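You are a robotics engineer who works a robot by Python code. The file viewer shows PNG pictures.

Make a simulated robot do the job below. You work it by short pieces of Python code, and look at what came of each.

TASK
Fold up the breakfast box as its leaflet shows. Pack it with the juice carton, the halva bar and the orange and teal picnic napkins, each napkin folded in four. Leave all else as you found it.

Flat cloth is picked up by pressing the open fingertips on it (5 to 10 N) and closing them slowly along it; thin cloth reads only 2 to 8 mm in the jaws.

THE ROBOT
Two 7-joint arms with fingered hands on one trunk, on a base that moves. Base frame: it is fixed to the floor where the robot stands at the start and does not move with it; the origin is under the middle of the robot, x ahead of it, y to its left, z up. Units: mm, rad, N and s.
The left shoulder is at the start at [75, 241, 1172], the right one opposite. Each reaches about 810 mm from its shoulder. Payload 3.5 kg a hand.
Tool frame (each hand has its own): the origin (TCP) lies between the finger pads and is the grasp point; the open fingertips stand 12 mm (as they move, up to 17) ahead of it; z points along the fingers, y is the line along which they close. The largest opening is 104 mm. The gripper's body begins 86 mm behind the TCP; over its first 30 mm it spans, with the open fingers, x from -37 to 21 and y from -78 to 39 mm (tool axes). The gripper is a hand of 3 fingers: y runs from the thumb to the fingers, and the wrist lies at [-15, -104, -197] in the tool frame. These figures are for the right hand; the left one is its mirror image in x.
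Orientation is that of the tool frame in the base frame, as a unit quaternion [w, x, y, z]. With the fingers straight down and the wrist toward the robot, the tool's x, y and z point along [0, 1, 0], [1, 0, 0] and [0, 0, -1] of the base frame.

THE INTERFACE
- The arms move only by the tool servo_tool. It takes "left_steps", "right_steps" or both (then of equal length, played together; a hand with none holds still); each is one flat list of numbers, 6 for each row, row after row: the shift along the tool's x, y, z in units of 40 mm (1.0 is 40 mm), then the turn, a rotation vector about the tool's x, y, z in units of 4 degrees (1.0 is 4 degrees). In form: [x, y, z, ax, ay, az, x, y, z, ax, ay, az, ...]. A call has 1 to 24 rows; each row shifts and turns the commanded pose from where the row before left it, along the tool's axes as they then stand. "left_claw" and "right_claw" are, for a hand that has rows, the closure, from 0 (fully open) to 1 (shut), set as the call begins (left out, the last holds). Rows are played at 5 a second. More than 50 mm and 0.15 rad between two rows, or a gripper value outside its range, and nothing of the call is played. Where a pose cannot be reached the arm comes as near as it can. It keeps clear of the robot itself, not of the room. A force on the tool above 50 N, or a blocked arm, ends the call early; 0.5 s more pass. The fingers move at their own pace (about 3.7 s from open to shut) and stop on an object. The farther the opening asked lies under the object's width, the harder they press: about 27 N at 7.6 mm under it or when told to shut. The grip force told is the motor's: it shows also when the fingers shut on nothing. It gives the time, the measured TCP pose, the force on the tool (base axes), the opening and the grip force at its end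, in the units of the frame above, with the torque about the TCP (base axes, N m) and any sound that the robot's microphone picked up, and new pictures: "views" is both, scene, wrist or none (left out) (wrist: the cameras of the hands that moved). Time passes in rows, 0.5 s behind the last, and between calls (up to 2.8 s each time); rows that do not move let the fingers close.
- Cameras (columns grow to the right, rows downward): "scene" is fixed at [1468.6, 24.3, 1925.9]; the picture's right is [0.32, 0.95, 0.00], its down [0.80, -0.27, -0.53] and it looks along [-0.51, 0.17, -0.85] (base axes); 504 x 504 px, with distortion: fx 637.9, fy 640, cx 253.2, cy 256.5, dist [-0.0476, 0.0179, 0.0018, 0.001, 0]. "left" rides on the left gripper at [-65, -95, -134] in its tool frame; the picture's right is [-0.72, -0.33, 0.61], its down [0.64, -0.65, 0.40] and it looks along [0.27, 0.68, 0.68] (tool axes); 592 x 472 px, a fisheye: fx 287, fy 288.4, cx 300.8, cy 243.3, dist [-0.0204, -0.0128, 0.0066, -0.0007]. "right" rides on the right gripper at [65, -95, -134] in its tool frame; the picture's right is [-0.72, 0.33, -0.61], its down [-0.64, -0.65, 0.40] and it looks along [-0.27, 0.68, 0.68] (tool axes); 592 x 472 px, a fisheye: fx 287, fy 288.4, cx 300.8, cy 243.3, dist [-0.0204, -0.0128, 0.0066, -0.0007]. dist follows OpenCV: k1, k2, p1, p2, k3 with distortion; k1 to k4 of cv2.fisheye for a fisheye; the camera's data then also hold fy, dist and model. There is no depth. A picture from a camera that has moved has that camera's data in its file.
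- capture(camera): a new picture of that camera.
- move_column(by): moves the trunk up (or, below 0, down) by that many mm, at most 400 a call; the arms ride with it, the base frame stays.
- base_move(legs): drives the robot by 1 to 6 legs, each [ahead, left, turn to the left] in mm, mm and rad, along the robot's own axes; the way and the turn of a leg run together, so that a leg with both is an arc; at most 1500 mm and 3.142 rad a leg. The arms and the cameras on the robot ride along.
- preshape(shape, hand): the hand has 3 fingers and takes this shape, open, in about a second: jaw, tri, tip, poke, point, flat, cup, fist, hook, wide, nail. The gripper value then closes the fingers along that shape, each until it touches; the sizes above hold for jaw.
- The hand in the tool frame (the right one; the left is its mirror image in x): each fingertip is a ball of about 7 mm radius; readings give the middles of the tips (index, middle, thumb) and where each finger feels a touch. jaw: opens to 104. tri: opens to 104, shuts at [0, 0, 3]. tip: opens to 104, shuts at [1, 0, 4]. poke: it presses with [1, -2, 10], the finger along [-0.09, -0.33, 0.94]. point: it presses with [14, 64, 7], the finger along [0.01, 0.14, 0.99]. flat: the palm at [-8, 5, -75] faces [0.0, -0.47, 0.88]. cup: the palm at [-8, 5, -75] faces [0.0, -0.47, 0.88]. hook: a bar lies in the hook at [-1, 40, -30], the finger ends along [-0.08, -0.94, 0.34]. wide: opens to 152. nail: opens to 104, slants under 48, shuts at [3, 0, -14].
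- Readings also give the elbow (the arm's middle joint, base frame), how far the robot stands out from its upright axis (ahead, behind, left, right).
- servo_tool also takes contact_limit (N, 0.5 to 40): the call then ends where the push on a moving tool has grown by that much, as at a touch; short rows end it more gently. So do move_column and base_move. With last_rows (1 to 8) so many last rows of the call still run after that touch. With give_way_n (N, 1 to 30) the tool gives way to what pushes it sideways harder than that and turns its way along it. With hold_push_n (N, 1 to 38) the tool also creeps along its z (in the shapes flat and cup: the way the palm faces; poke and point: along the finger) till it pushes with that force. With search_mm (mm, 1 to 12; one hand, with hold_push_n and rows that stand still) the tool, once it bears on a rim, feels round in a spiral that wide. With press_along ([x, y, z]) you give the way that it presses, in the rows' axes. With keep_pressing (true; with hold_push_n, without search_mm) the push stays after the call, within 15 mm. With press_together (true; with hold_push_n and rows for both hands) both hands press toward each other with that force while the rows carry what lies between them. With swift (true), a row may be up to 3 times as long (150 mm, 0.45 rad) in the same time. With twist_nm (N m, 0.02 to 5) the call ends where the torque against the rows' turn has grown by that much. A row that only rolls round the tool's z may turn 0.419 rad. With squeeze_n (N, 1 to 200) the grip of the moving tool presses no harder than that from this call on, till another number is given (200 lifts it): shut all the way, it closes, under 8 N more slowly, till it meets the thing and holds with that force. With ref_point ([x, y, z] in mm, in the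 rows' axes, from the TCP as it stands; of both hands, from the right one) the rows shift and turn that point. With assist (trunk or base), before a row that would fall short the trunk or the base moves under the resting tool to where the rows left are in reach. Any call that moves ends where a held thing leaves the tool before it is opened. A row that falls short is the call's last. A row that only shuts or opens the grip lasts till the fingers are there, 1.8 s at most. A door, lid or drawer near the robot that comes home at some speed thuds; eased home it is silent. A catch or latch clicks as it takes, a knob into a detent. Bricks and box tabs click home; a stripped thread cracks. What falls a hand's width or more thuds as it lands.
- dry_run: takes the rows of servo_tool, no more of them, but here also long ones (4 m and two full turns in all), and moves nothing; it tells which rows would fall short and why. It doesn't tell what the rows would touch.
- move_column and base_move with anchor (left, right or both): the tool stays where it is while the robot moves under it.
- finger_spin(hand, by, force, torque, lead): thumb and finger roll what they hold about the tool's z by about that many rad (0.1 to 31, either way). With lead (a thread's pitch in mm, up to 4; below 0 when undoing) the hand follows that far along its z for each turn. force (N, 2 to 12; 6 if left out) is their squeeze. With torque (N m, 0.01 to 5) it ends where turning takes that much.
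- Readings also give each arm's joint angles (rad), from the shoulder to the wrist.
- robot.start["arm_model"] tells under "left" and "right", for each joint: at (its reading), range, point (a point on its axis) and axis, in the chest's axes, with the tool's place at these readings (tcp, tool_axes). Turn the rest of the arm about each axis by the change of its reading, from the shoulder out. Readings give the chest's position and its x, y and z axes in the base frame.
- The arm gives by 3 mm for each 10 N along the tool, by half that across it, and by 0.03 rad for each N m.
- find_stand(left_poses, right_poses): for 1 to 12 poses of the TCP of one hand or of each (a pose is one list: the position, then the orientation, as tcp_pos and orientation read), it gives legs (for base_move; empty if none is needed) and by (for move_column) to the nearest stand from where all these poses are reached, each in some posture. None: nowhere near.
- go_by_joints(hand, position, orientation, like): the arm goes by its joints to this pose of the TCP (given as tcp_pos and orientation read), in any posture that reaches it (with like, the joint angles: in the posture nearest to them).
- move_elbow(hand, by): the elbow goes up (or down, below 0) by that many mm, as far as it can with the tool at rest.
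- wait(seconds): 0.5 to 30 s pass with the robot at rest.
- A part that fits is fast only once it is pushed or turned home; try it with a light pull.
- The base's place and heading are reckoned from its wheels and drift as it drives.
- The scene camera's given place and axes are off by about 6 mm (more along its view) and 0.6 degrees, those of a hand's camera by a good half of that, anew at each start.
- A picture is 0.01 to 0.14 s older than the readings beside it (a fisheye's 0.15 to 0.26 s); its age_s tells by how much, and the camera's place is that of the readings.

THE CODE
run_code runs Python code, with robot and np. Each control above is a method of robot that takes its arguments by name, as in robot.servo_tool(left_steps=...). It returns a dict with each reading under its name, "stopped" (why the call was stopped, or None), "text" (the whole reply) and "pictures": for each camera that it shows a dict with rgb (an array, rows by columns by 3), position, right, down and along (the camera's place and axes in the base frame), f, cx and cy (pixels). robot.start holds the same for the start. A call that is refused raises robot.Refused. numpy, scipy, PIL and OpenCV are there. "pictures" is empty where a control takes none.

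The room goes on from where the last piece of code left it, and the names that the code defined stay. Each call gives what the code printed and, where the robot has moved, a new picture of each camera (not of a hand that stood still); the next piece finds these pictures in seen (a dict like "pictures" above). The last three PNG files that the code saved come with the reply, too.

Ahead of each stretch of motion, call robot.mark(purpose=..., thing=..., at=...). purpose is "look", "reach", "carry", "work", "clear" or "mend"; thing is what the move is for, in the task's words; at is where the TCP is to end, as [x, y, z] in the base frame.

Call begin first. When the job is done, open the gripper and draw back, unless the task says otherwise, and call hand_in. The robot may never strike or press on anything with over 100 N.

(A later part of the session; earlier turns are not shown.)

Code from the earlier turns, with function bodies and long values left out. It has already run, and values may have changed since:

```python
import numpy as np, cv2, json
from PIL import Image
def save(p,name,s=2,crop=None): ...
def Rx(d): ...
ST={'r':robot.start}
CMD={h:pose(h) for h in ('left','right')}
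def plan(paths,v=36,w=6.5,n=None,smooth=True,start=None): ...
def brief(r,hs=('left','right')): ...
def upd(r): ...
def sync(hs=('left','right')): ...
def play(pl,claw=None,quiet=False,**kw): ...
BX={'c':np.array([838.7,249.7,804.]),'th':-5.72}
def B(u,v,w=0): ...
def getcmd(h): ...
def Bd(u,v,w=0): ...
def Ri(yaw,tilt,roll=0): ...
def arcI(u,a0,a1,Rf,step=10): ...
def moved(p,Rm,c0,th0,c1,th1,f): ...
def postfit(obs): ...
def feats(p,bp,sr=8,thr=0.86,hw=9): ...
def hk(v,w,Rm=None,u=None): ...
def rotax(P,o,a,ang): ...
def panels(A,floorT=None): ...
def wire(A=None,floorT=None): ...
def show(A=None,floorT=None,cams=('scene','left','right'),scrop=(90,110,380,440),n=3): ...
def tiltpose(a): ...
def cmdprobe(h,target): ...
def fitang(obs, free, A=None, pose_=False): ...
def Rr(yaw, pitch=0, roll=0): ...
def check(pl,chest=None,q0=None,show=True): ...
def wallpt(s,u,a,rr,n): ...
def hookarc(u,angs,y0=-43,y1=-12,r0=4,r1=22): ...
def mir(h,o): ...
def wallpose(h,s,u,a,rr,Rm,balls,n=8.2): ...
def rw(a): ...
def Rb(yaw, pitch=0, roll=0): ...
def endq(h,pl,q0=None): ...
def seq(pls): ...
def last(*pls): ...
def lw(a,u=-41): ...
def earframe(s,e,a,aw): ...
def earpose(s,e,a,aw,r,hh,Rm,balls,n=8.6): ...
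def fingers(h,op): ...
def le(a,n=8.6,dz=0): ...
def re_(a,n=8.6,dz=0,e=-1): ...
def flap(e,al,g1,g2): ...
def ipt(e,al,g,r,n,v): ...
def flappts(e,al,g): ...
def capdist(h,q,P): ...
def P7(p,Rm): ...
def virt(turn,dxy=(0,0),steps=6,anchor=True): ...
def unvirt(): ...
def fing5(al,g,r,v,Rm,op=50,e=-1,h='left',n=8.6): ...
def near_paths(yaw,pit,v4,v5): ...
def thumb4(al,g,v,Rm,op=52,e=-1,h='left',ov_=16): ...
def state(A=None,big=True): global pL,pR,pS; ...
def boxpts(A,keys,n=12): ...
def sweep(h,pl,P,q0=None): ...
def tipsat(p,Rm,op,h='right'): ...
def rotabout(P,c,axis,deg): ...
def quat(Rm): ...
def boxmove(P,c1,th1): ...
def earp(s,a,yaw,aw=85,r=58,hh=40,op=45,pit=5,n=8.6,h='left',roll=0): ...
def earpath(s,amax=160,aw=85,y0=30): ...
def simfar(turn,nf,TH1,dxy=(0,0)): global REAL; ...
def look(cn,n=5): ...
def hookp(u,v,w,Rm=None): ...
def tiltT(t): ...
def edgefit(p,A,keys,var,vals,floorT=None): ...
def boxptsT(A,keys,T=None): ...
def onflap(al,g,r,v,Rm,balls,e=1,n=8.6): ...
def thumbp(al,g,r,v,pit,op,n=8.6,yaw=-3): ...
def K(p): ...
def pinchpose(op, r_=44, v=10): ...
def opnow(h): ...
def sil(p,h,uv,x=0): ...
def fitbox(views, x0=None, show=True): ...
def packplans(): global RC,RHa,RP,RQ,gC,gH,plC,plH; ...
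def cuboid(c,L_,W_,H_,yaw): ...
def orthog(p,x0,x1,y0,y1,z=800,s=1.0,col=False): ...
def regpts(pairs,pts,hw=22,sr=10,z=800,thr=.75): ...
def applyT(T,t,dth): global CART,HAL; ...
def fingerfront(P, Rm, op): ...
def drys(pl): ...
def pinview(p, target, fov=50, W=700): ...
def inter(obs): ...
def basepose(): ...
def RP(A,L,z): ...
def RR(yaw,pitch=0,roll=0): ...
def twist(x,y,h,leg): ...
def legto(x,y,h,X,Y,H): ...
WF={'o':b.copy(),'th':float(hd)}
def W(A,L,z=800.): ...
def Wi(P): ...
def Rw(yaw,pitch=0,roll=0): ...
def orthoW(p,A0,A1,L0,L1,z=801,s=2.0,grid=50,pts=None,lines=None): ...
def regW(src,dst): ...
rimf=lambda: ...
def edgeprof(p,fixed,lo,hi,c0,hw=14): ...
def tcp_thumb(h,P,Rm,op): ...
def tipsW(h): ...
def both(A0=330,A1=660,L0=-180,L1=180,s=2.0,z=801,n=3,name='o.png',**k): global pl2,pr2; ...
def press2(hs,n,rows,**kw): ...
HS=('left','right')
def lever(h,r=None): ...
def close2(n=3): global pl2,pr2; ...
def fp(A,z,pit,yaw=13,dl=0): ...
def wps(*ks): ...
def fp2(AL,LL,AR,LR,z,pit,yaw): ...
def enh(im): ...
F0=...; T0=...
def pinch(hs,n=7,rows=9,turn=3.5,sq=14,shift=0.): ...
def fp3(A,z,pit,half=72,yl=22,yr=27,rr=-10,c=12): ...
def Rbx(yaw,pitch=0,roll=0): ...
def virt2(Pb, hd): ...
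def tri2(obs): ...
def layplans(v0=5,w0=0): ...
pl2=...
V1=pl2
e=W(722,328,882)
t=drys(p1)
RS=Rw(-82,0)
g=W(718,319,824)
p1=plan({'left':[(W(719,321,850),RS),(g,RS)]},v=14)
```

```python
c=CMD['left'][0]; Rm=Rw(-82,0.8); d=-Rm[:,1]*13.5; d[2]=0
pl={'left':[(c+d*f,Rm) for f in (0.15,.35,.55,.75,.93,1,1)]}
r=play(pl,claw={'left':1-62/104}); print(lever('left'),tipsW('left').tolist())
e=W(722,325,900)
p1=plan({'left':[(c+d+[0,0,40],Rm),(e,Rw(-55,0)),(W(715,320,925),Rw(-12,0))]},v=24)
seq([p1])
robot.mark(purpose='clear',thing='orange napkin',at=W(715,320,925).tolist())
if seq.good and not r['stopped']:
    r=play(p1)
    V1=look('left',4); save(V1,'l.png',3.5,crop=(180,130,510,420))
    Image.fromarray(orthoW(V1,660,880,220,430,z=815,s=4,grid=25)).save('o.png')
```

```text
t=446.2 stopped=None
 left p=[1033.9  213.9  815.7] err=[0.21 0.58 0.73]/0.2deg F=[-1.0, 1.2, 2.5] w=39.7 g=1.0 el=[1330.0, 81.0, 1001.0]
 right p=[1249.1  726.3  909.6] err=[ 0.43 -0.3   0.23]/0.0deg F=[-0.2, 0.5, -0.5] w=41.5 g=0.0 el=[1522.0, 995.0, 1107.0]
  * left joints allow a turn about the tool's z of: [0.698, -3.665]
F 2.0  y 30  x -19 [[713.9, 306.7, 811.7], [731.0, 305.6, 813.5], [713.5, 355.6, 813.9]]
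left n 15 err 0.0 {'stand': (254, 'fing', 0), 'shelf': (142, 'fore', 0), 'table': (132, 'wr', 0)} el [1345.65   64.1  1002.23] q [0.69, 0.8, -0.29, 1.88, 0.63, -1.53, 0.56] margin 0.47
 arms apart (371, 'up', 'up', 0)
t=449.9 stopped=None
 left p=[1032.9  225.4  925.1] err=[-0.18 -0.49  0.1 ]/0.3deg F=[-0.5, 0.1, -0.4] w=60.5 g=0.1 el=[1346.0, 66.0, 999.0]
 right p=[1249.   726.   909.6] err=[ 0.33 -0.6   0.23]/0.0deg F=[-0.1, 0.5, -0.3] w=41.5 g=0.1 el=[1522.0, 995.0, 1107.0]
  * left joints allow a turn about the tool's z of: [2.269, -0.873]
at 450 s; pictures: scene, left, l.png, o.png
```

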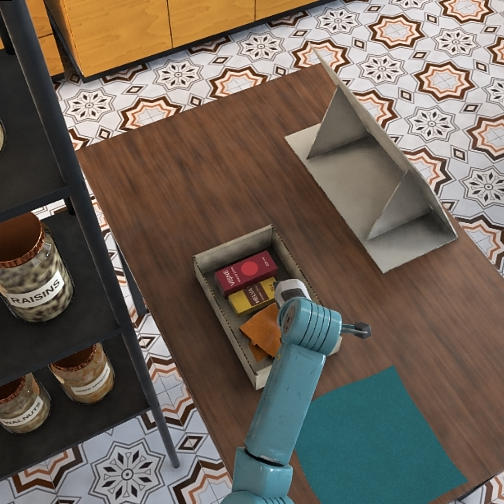

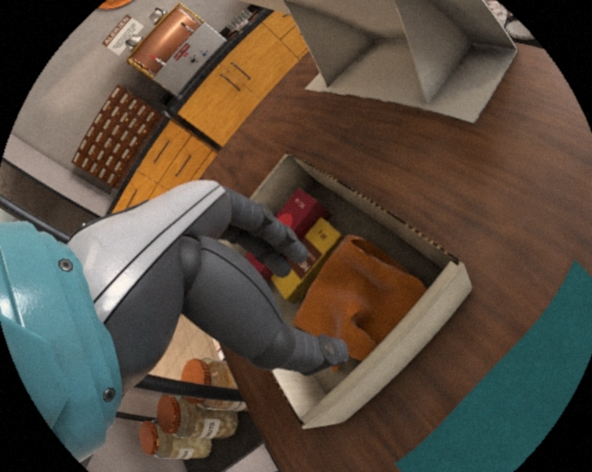

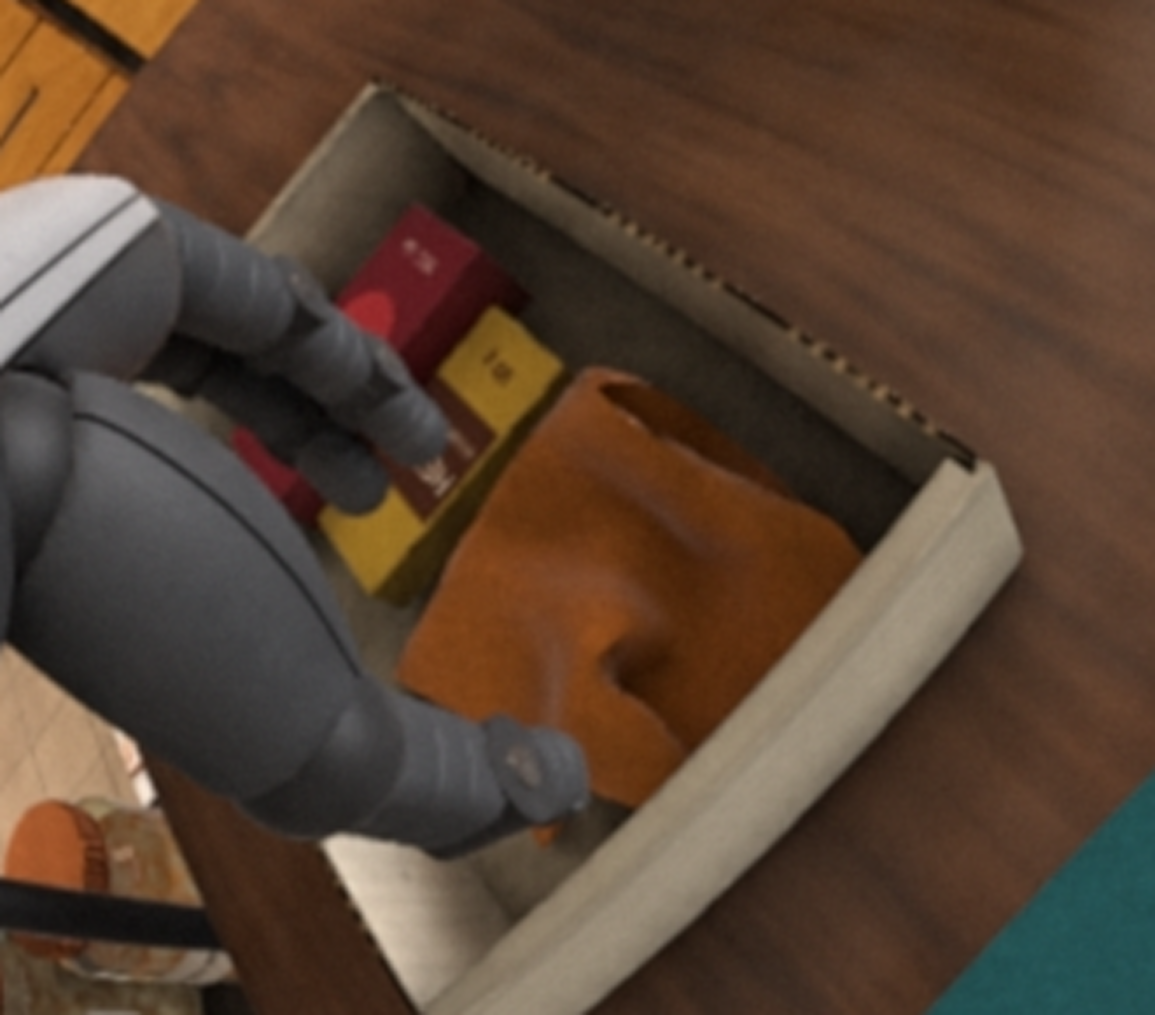

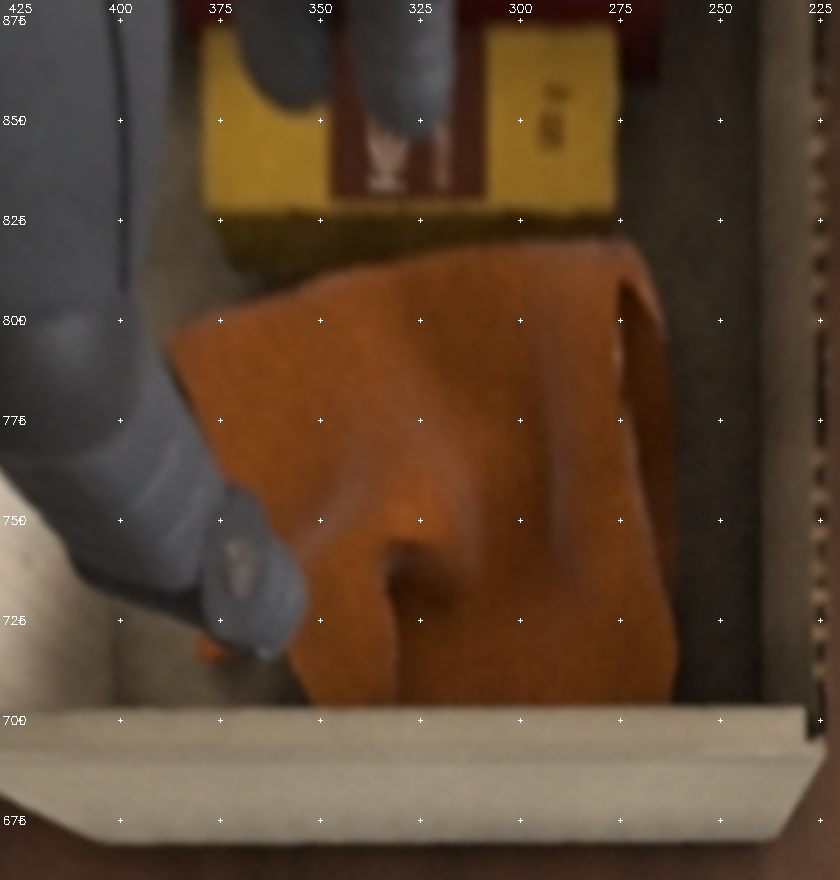

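```python
b,hd=basepose(); P=W(30,275)
leg=legto(b[0],b[1],np.radians(hd),P[0],P[1],np.radians(WF['th'])); print(leg)
REAL=ST['r']; CMDreal=dict(CMD); BX0={'c':BX['c'].copy(),'th':BX['th']}
for f in (.33,.66,1):
    x,y,h_=twist(b[0],b[1],np.radians(hd),[v*f for v in leg]); virt2(np.array([x,y]),np.degrees(h_)); check({'left':[CMD['left']]}); unvirt()
robot.mark(purpose='reach',thing='teal napkin',at=W(486,361,900).tolist())
r=upd(robot.base_move(legs=[leg])); print(r['stopped'],r['robot x, y, heading'],r['time_s'],r.get('heard')); sync()
b,hd=basepose(); print(Wi(b),hd-WF['th'])
getcmd('left'); getcmd('right')
pl2=look('left',3); pr2=look('right',3); ps=look('scene',5)
Image.fromarray(np.hstack([orthoW(p,330,700,120,480,s=1.9) for p in (pl2,pr2)])).save('o.png'); save(ps,'s.png',5,crop=(185,215,385,400))
```

```text
[-61.23294981786516, 79.34310869541693, 0.37219431687316495]
left n 1 err 0.0 {'stand': (377, 'cam', 0), 'shelf': (179, 'hand', 0), 'table': (143, 'up', 0)} el [1412.93    4.3   999.49] q [0.69, 0.79, -0.28, 1.89, 0.62, -1.54, 0.55] margin 0.46
 arms apart (371, 'up', 'up', 0)
left n 1 err 0.0 {'stand': (475, 'cam', 0), 'shelf': (143, 'fing', 0), 'table': (143, 'up', 0)} el [1487.4   -48.97  999.49] q [0.69, 0.79, -0.28, 1.89, 0.62, -1.54, 0.55] margin 0.46
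 arms apart (371, 'up', 'up', 0)
left n 1 err 0.0 {'stand': (578, 'cam', 0), 'shelf': (201, 'fing', 0), 'table': (143, 'up', 0)} el [1570.36  -93.88  999.49] q [0.69, 0.79, -0.28, 1.89, 0.62, -1.54, 0.55] margin 0.46
 arms apart (371, 'up', 'up', 0)
None [1700.0, 382.6, -2.982] 451.7 None
[ 31.24 277.49   0.  ] -0.5576269595091787
at 452 s; pictures: scene, right, left, o.png, s.png
```

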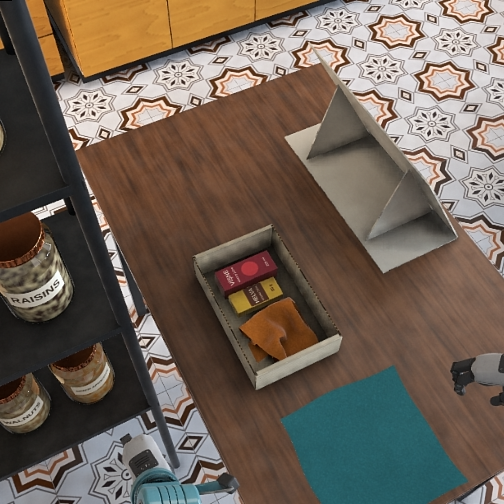

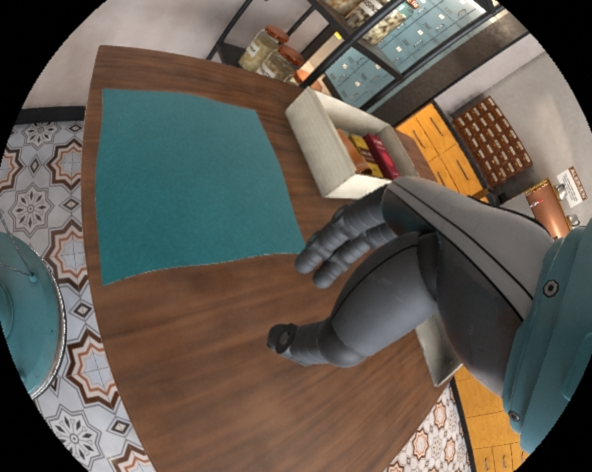

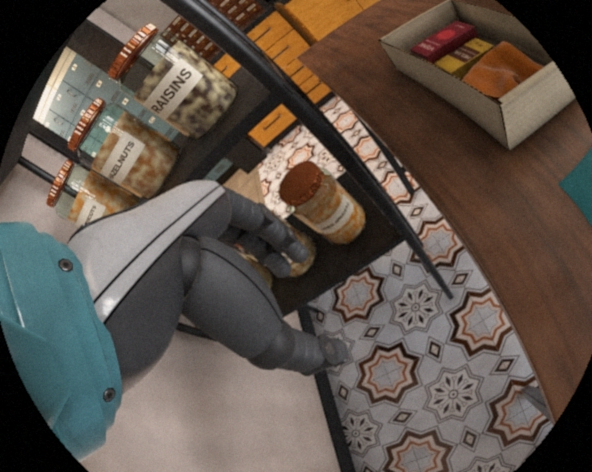

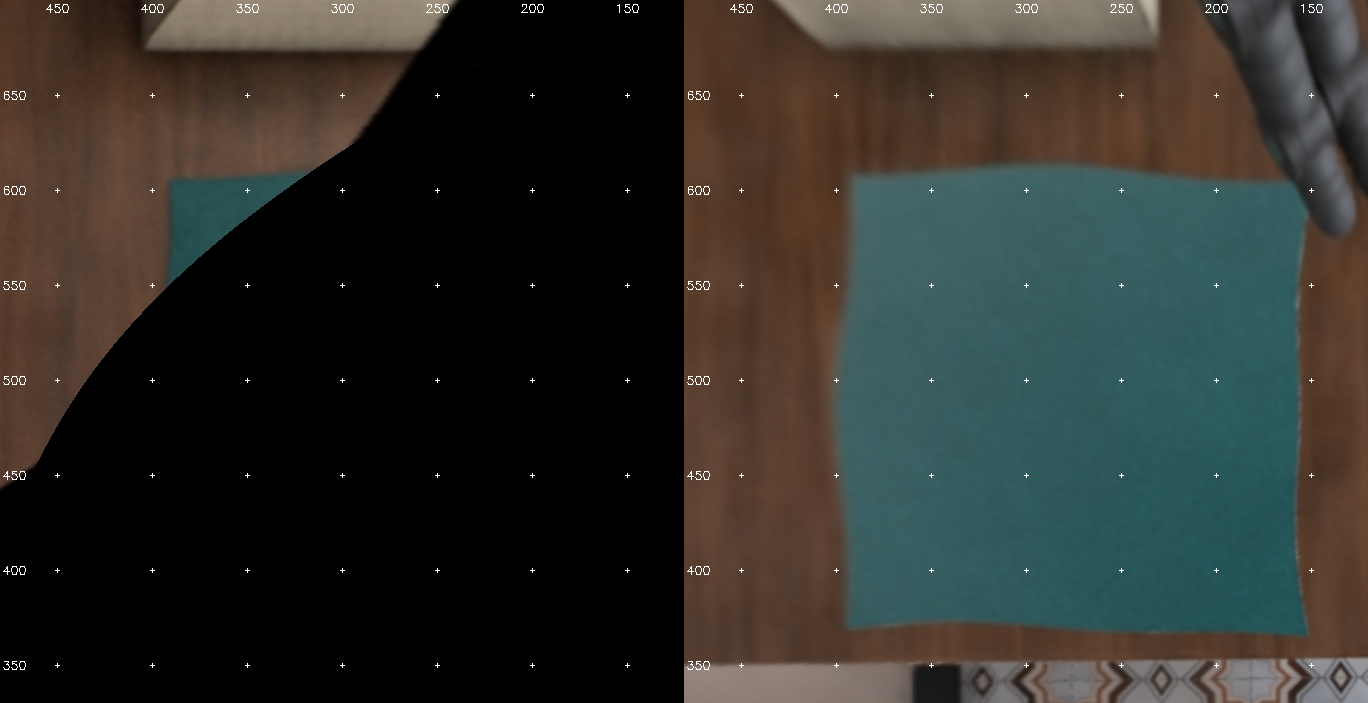

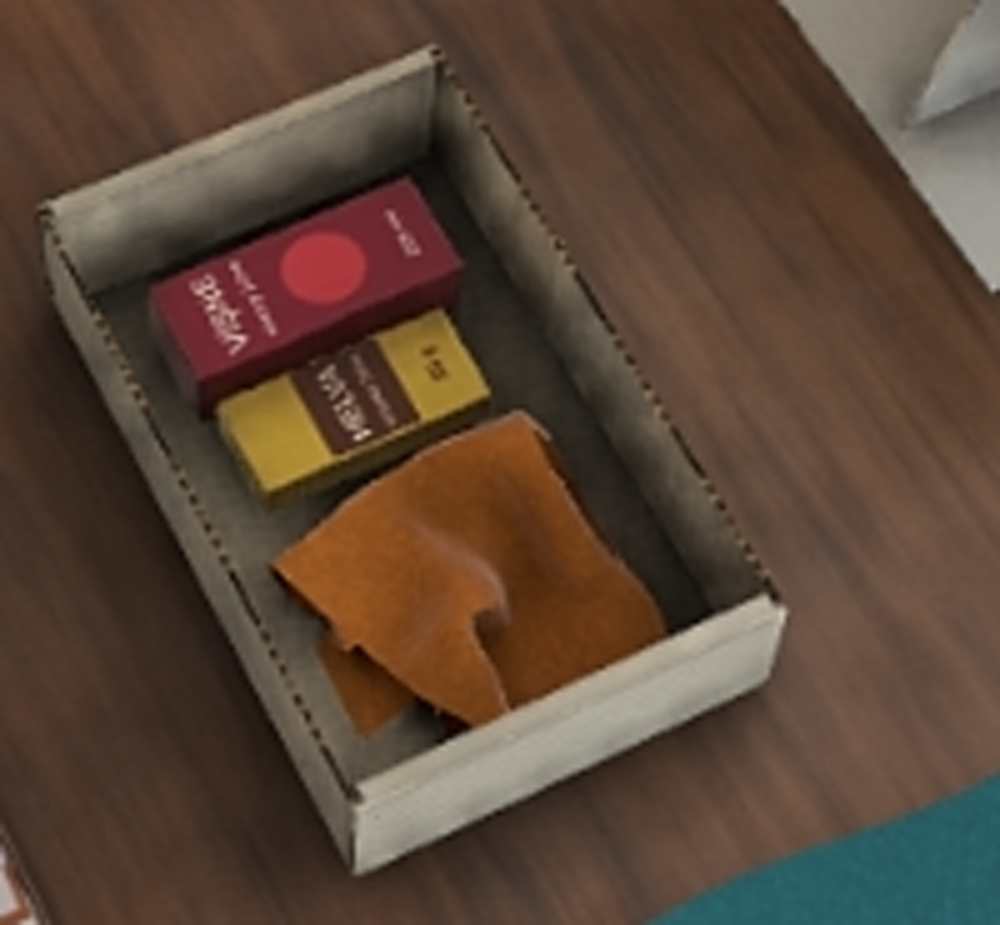

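```python
OP=50
RL=Rw(-7,-0.3); RRt=Rw(9,0.0)
gL=W(490.5,365,812.3); gR=W(486.5,192,812.3)
z3=np.array([0,0,4.])
p1=plan({'left':[(W(515,440,905),Rw(-2,0)),(gL+[0,0,40],RL),(gL+z3,RL)],'right':[(W(482,170,885),Rw(18,0)),(gR+[0,0,35],RRt),(gR+z3,RRt)]},v=30)
seq([p1]); t=drys(p1); print(t['text'])
robot.mark(purpose='reach',thing='teal napkin',at=gL.tolist())
if seq.good and 'every row' in t['text']:
    r=play(p1,claw={h:1-OP/104 for h in HS})
    T0={h:np.array(r[h+'_wrist_torque']) for h in HS}; F0={h:np.array(r[h+'_wrist_force']) for h in HS}
    robot.mark(purpose='work',thing='teal napkin',at=gL.tolist())
    r=press2(HS,8,6,keep_pressing=True)
    for h in HS: print(h,lever(h),tipsW(h).tolist())
    both(n=1,A0=340,A1=660,L0=100,L1=450)
```

```text
left n 13 err 0.0 {'stand': (421, 'hand', 10), 'shelf': (196, 'fing', 0), 'table': (66, 'up', 12)} el [1544.46   14.31  921.62] q [0.58, 0.41, -0.85, 2.08, 0.15, -1.58, 0.83] margin 0.23
right n 13 err 0.0 {'stand': (288, 'hand', 0), 'shelf': (476, 'fing', 12), 'table': (125, 'wr', 12)} el [1349.82  717.37 1016.77] q [1.09, 0.58, -1.44, 2.07, 0.38, -1.42, 1.3] margin 0.24
 arms apart (25, 'cam', 'cam', 12)
every row is in reach
left fingertips at the last pose, as now bent (base frame): [[1224.0, 224.0, 812.0], [1225.0, 207.0, 812.0], [1301.0, 221.0, 813.0]]
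right fingertips at the last pose, as now bent (base frame): [[1214.0, 376.0, 812.0], [1208.0, 392.0, 812.0], [1265.0, 400.0, 813.0]]
t=454.9 stopped=None
 left p=[1262.1  219.2  815.5] err=[ 0.15 -0.03 -0.8 ]/0.2deg F=[-0.8, 0.0, 0.2] w=49.3 g=0.0 el=[1544.0, 14.0, 922.0]
 right p=[1237.4  389.9  816.5] err=[ 0.56 -0.54  0.2 ]/0.2deg F=[-0.4, 0.6, -0.5] w=49.0 g=0.1 el=[1351.0, 717.0, 1015.0]
  * left joints allow a turn about the tool's z of: [4.014, -0.873]
  * right joints allow a turn about the tool's z of: [1.745, -4.014]
t=456.6 stopped=None
 left p=[1261.4  219.7  811.7] err=[-0.55  0.47 -4.6 ]/0.5deg F=[-0.1, -0.1, 7.4] w=50.2 g=0.0 el=[1547.0, 15.0, 920.0]
 right p=[1236.4  389.6  812.3] err=[-0.44 -0.84 -4.  ]/0.2deg F=[-0.9, 1.1, 8.3] w=49.6 g=0.0 el=[1352.0, 716.0, 1012.0]
  * left_mean force: [-0.02, -0.24, 6.15]
  * left_still pressing with: 8
  * left_touch: [None, None, [-4.3, -37.0, 12.0]]
  * right_mean force: [-0.63, 0.97, 6.65]
  * right_still pressing with: 8
  * left joints allow a turn about the tool's z of: [4.014, -1.047]
  * right joints allow a turn about the tool's z of: [1.745, -4.014]
left F 7.2  y 24  x 9 [[521.7, 353.9, 807.0], [524.2, 371.8, 807.6], [457.6, 369.2, 808.1]]
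right F 8.8  y -3  x -8 [[517.7, 203.4, 808.8], [519.9, 187.2, 808.8], [454.1, 187.4, 809.9]]
at 457 s; pictures: scene, right, left, o.png
```

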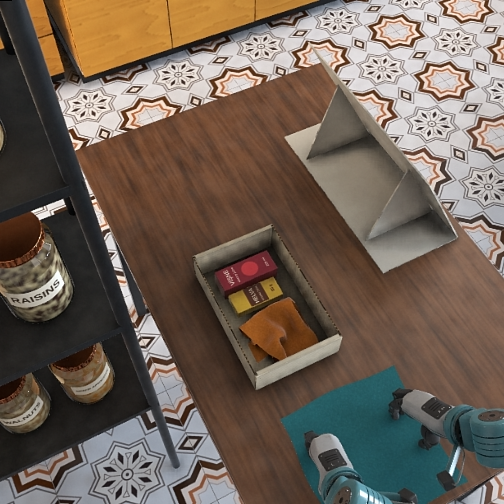

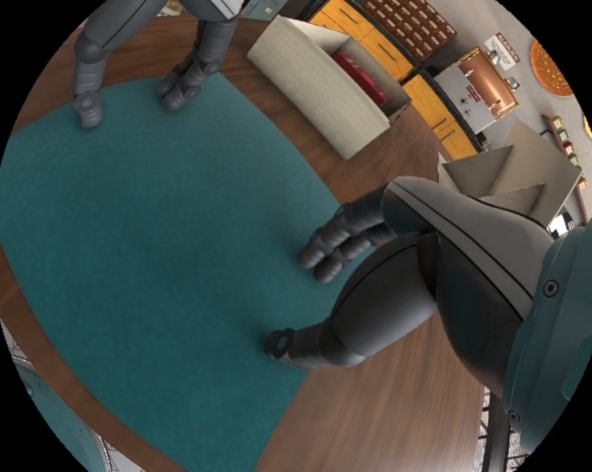

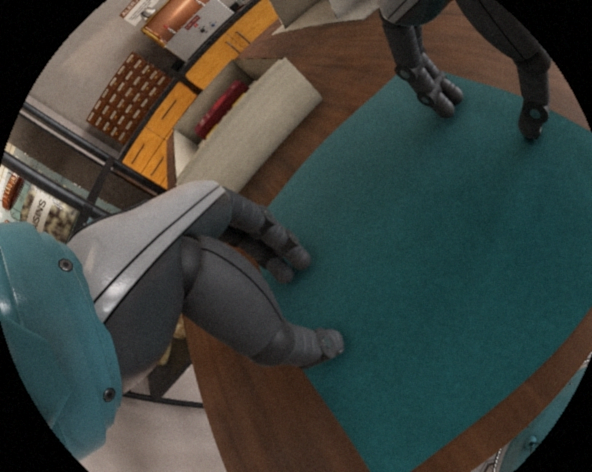

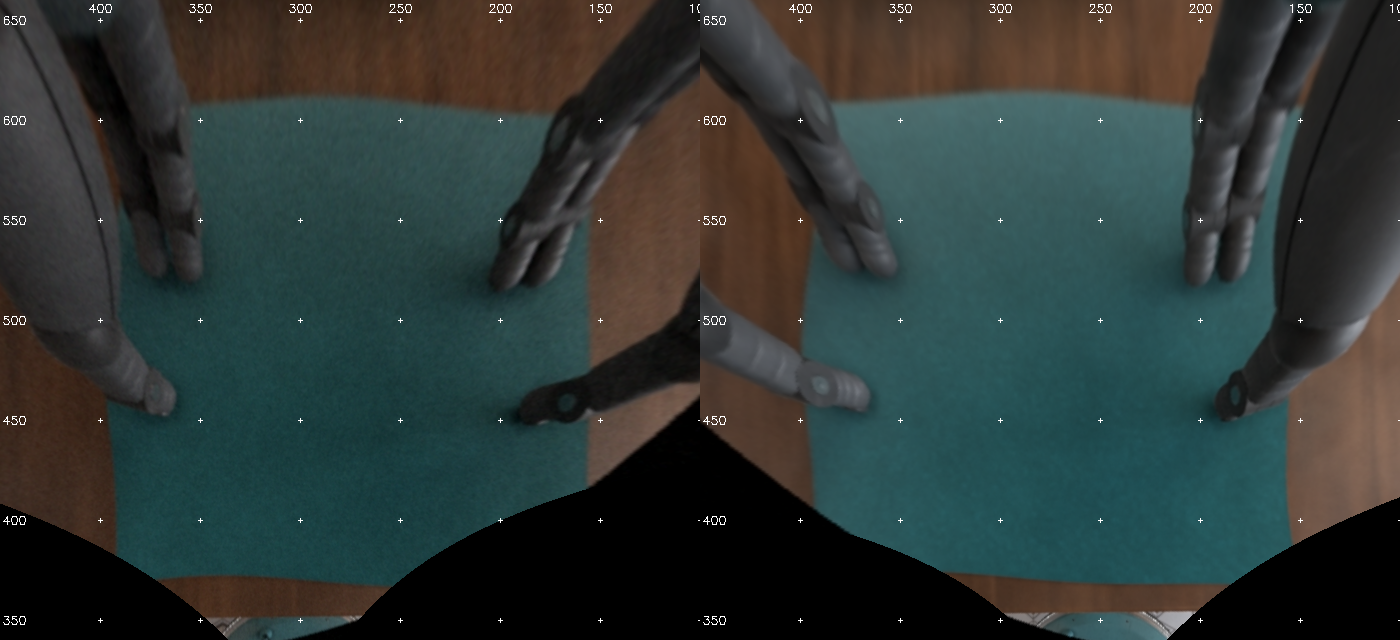

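```python
def pinch2(turn,n=8,rows=11,sq=14):
    a={}
    for h,tn in turn.items():
        st=np.zeros((rows,6)); k=rows-2; st[1:1+k,3]=tn/4/k
        a[h+'_steps']=[float(x) for x in st.ravel()]; a[h+'_claw']=1.0
    r=upd(robot.servo_tool(hold_push_n=n,squeeze_n=sq,**a)); brief(r)
    for h,tn in turn.items():
        CMD[h]=(CMD[h][0],CMD[h][1]@Rx(tn)); ft=np.array(r[h+'_fingertips']); print(h,lever(h),ft.tolist(),'gaps',np.linalg.norm(ft[:2]-ft[2],axis=1).round(1))
    return r
r=pinch2({'left':0.2,'right':0.8})
close2(1)
```

```text
t=461.5 stopped=None
 left p=[1261.8  221.   813. ] err=[-0.15  1.77 -3.3 ]/0.4deg F=[-0.9, 1.5, 8.5] w=0.0 g=13.9 el=[1546.0, 15.0, 920.0]
 right p=[1236.5  389.1  813.2] err=[-0.34 -1.34 -3.1 ]/0.5deg F=[-0.6, -0.9, 7.0] w=0.0 g=14.1 el=[1352.0, 716.0, 1013.0]
  * left joints allow a turn about the tool's z of: [4.014, -1.047]
  * right joints allow a turn about the tool's z of: [1.745, -3.84]
left F 8.3  y -3  x -9 [[-5.6, 1.6, 4.5], [11.4, 0.7, 4.5], [-0.5, -11.1, 3.8]] gaps [13.7 16.8]
right F 7.5  y -2  x -0 [[6.4, 1.9, 4.0], [-10.9, 3.3, 4.2], [0.0, -10.2, 3.0]] gaps [13.7 17.4]
at 462 s; pictures: scene, right, left, l.png, r.png
```

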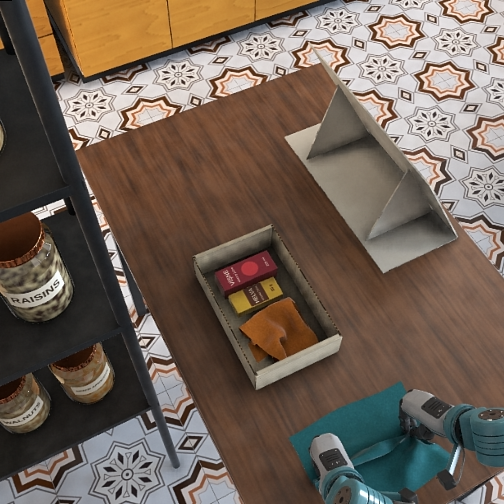

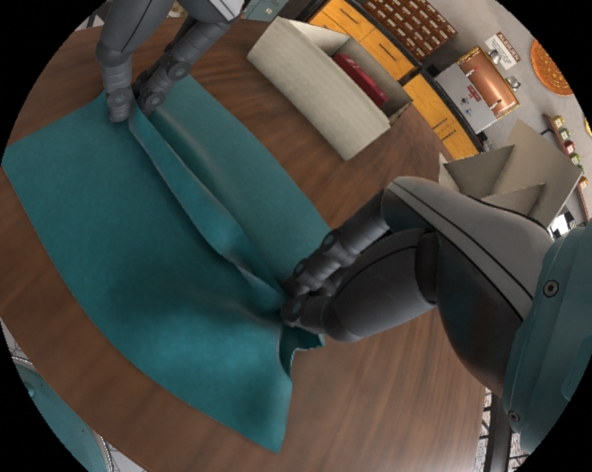

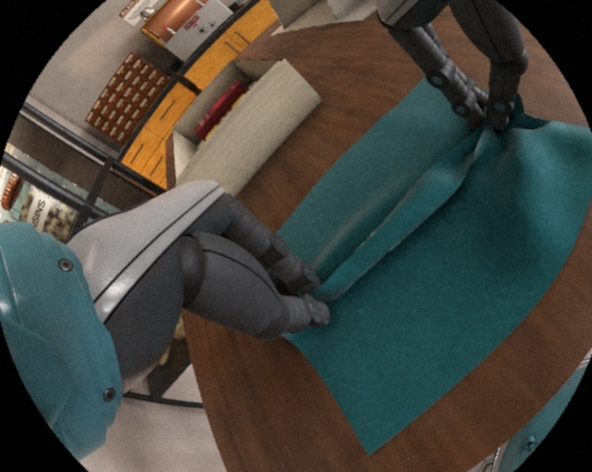

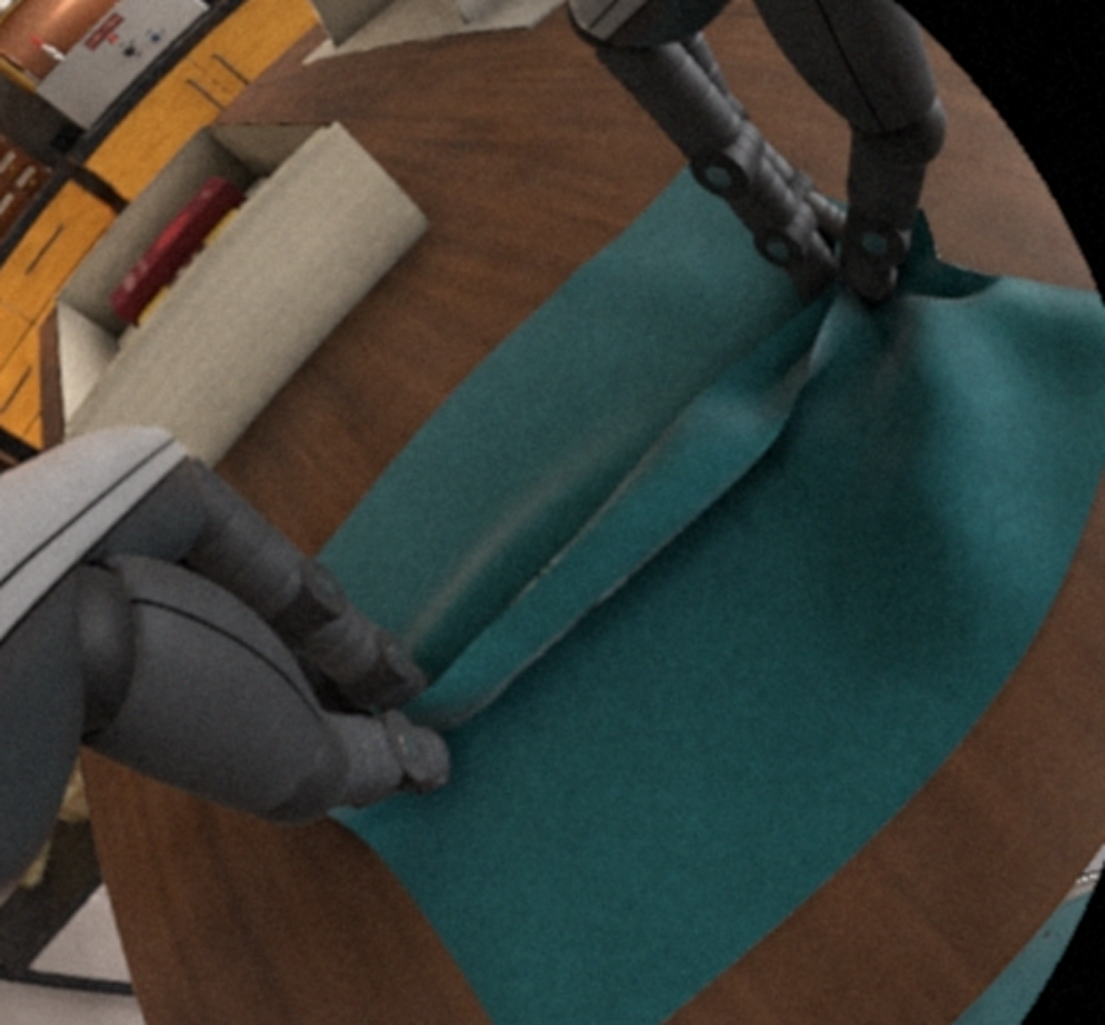

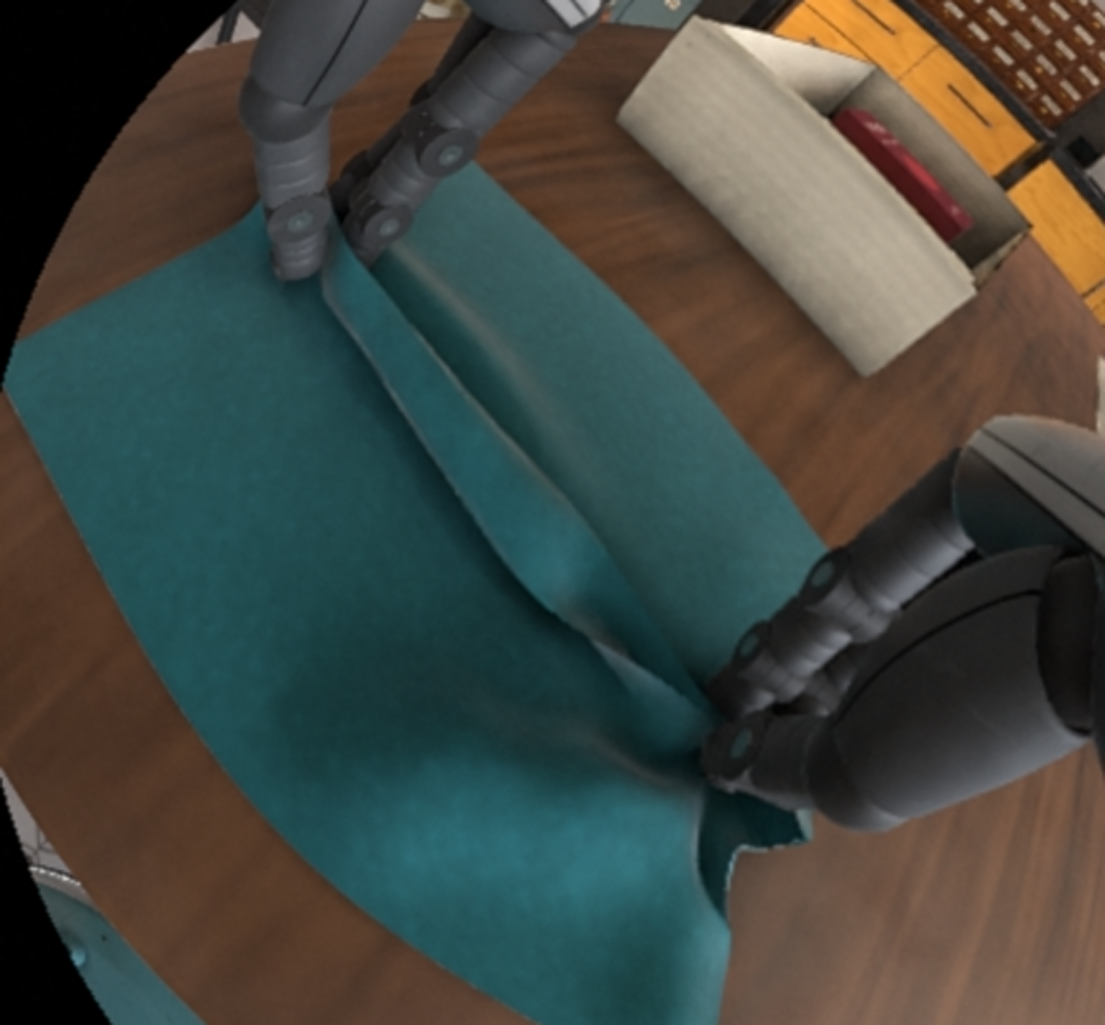

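```python
both(n=2,A0=340,A1=660,L0=100,L1=450,name='s.png')
for h in HS: getcmd(h); print(h,Wi(CMD[h][0]))
def ft_(A,z,pit,half=85.5,c=278.5,dA=2,yl=7,yr=9): return {'left':(W(A+dA,c+half,z),Rw(-yl,pit)),'right':(W(A-dA,c-half,z),Rw(yr,pit))}
p1=plan(wps(ft_(487,850,0),ft_(476,925,0)),v=16)
seq([p1]); t=drys(p1); print(t['text'])
robot.mark(purpose='work',thing='teal napkin',at=p1['left'][-1][0].tolist())
if seq.good and 'every row' in t['text']:
    r=play(p1)
    for h in HS: print(r[h+'_fingertips'])
    close2(1)
```

```text
left [490.45 364.72 808.69]
right [486.51 192.08 809.04]
left n 10 err 0.0 {'stand': (411, 'hand', 7), 'shelf': (359, 'fing', 0), 'table': (65, 'up', 0)} el [1494.32   27.24  946.54] q [0.76, 0.33, -0.75, 2.26, 0.29, -1.95, 0.81] margin 0.06
right n 10 err 0.0 {'stand': (308, 'hand', 9), 'shelf': (475, 'fing', 0), 'table': (124, 'wr', 0)} el [1326.    710.9  1057.14] q [1.25, 0.57, -1.27, 2.25, 0.63, -1.69, 1.28] margin 0.26
 arms apart (22, 'cam', 'cam', 4)
every row is in reach
left fingertips at the last pose, as now bent (base frame): [[1272.0, 228.0, 921.0], [1274.0, 211.0, 921.0], [1285.0, 223.0, 921.0]]
right fingertips at the last pose, as now bent (base frame): [[1249.0, 385.0, 921.0], [1243.0, 401.0, 921.0], [1259.0, 395.0, 922.0]]
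t=464.0 stopped=None
 left p=[1274.   222.6  924.9] err=[-0.1   0.29 -0.1 ]/0.2deg F=[-0.6, 1.2, -0.9] w=0.0 g=14.4 el=[1495.0, 30.0, 945.0]
 right p=[1249.5  391.3  924.9] err=[ 0.17 -0.25 -0.1 ]/0.2deg F=[-0.3, -1.1, -0.7] w=0.0 g=14.5 el=[1326.0, 710.0, 1055.0]
  * left joints allow a turn about the tool's z of: [4.189, -0.175]
  * right joints allow a turn about the tool's z of: [1.571, -4.189]
[[-5.6, 1.6, 4.5], [11.5, 1.1, 4.1], [-0.5, -11.1, 3.8]]
[[6.4, 1.9, 4.0], [-10.9, 3.3, 4.2], [-0.2, -8.4, 3.3]]
at 465 s; pictures: scene, right, left, s.png, l.png, r.png
```

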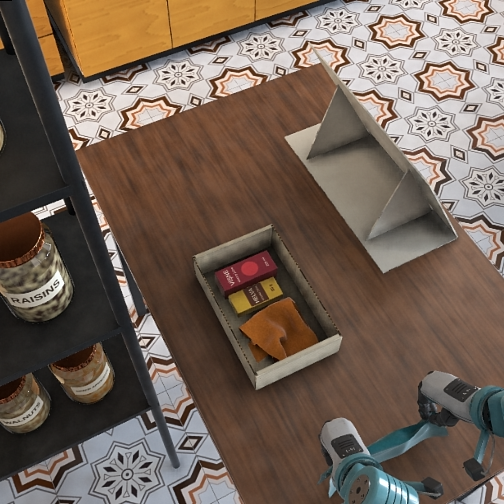

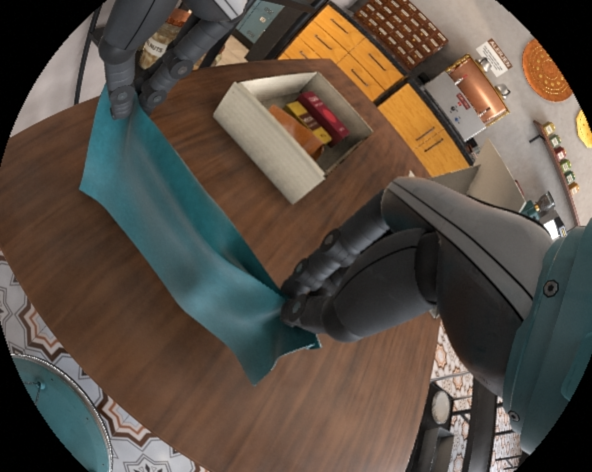

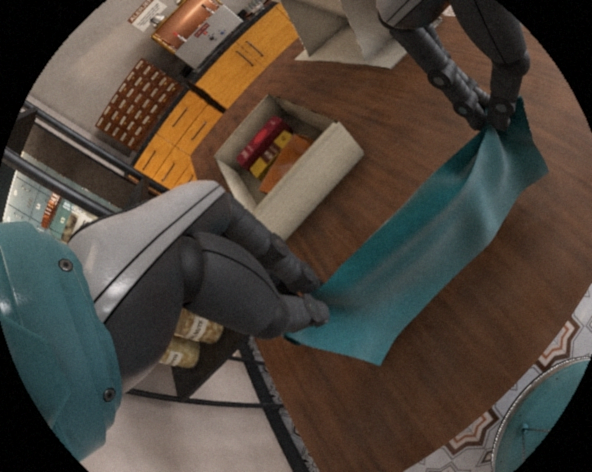

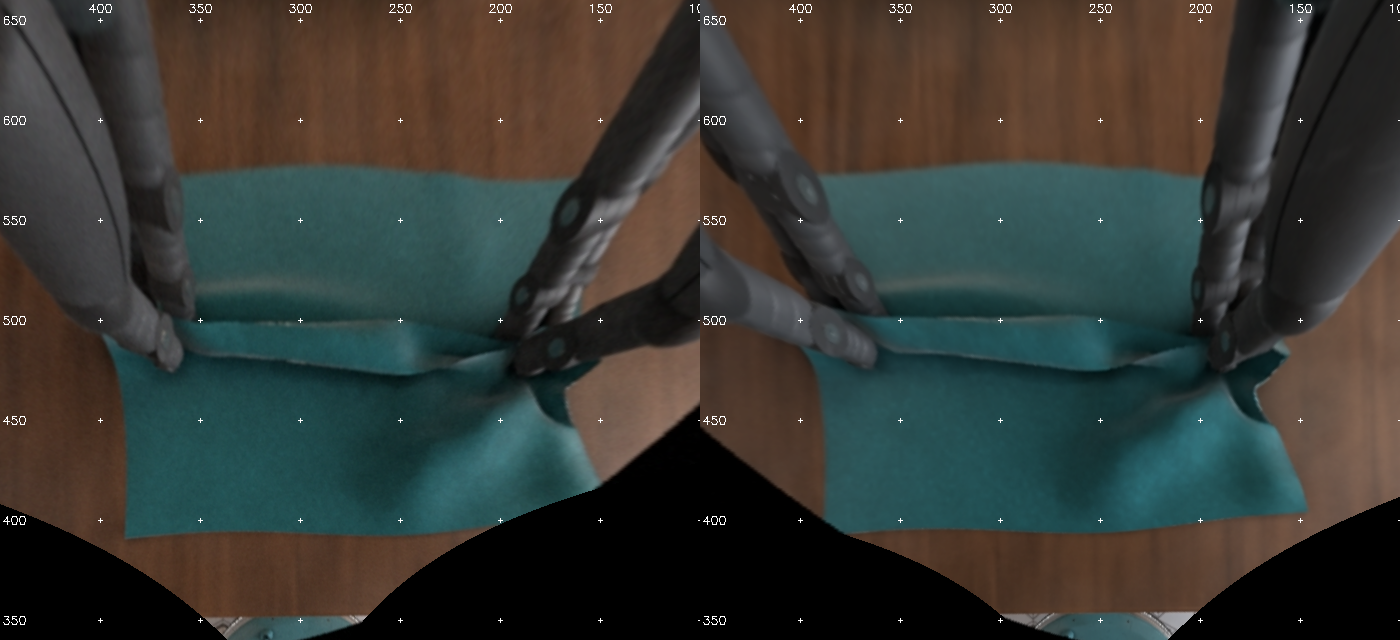

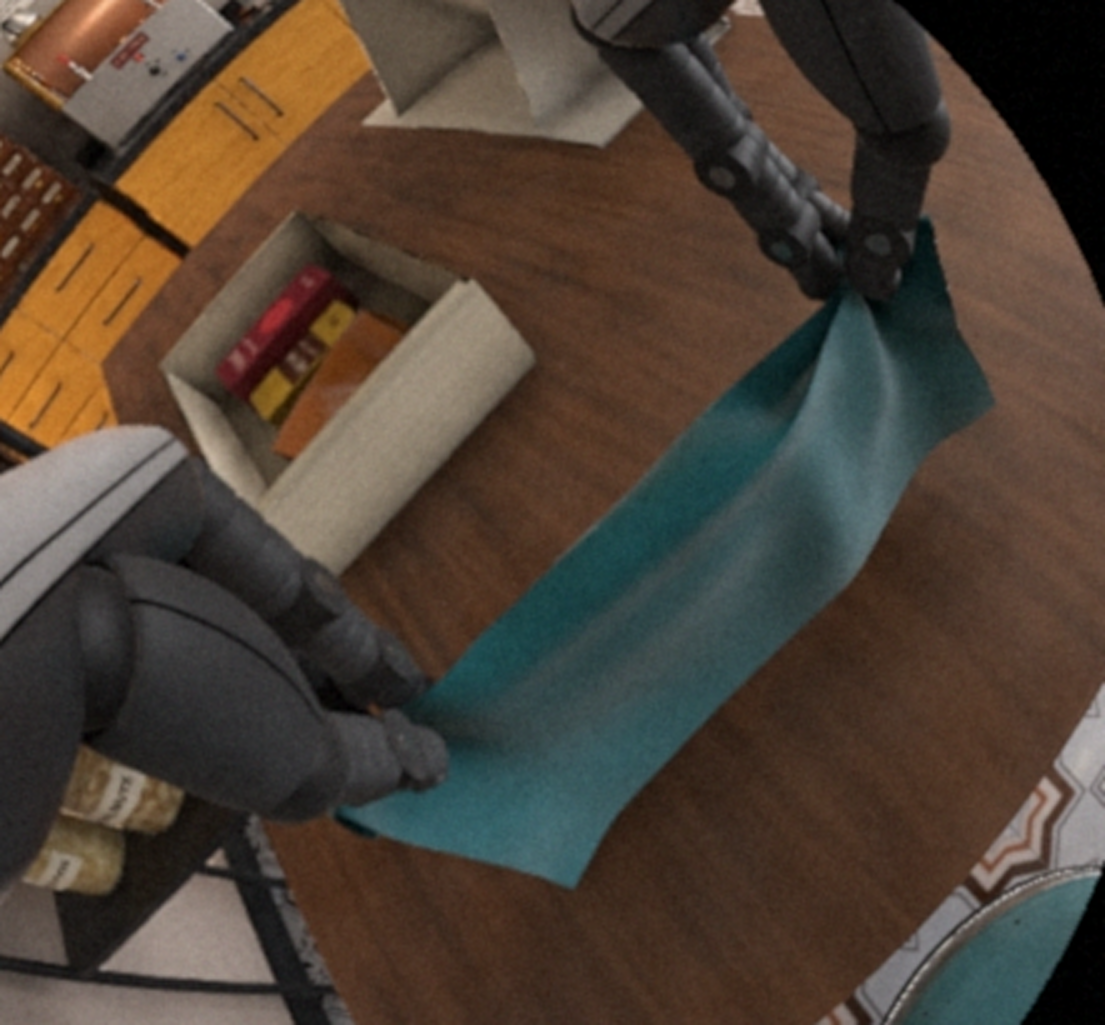

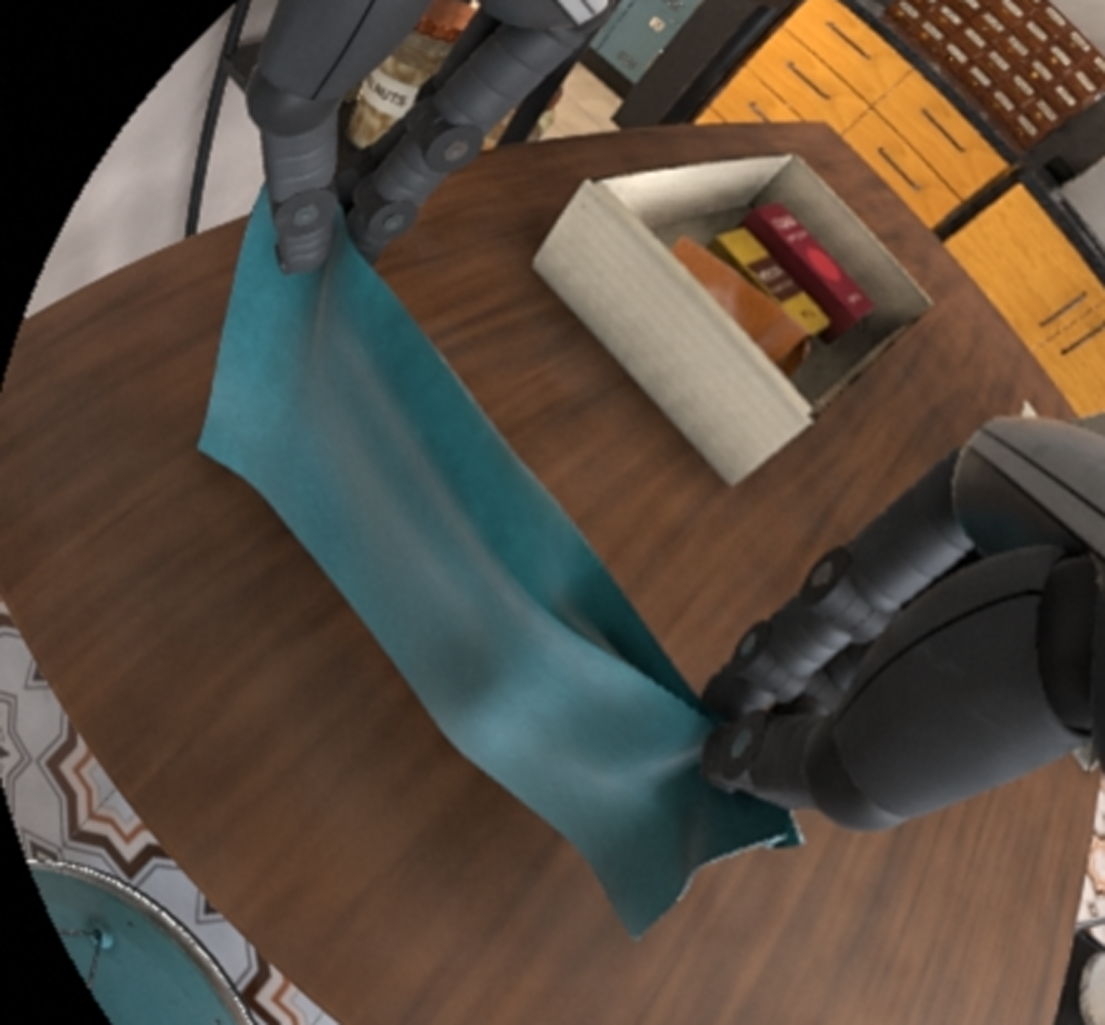

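```python
for a,b_ in [((150+573/2.5,10+884/2.5),(200/2.5,10+447/2.5)),((150+993/2.5,10+403/2.5),(637/2.5,10+936/2.5)),((150+925/2.5,10+220/2.5),(800/2.5,10+843/2.5))]:
    X,e=tri2([(pl2,a),(pr2,b_)]); print(Wi(X).round(),e)
ps=look('scene',2); save(ps,'s.png',6,crop=(300,370,480,504))
```

```text
[449. 381. 820.] [0.4, 0.4]
[444. 147. 831.] [0.9, 0.9]
[460. 163. 921.] [0.8, 0.8]
at 465 s; pictures: s.png
```

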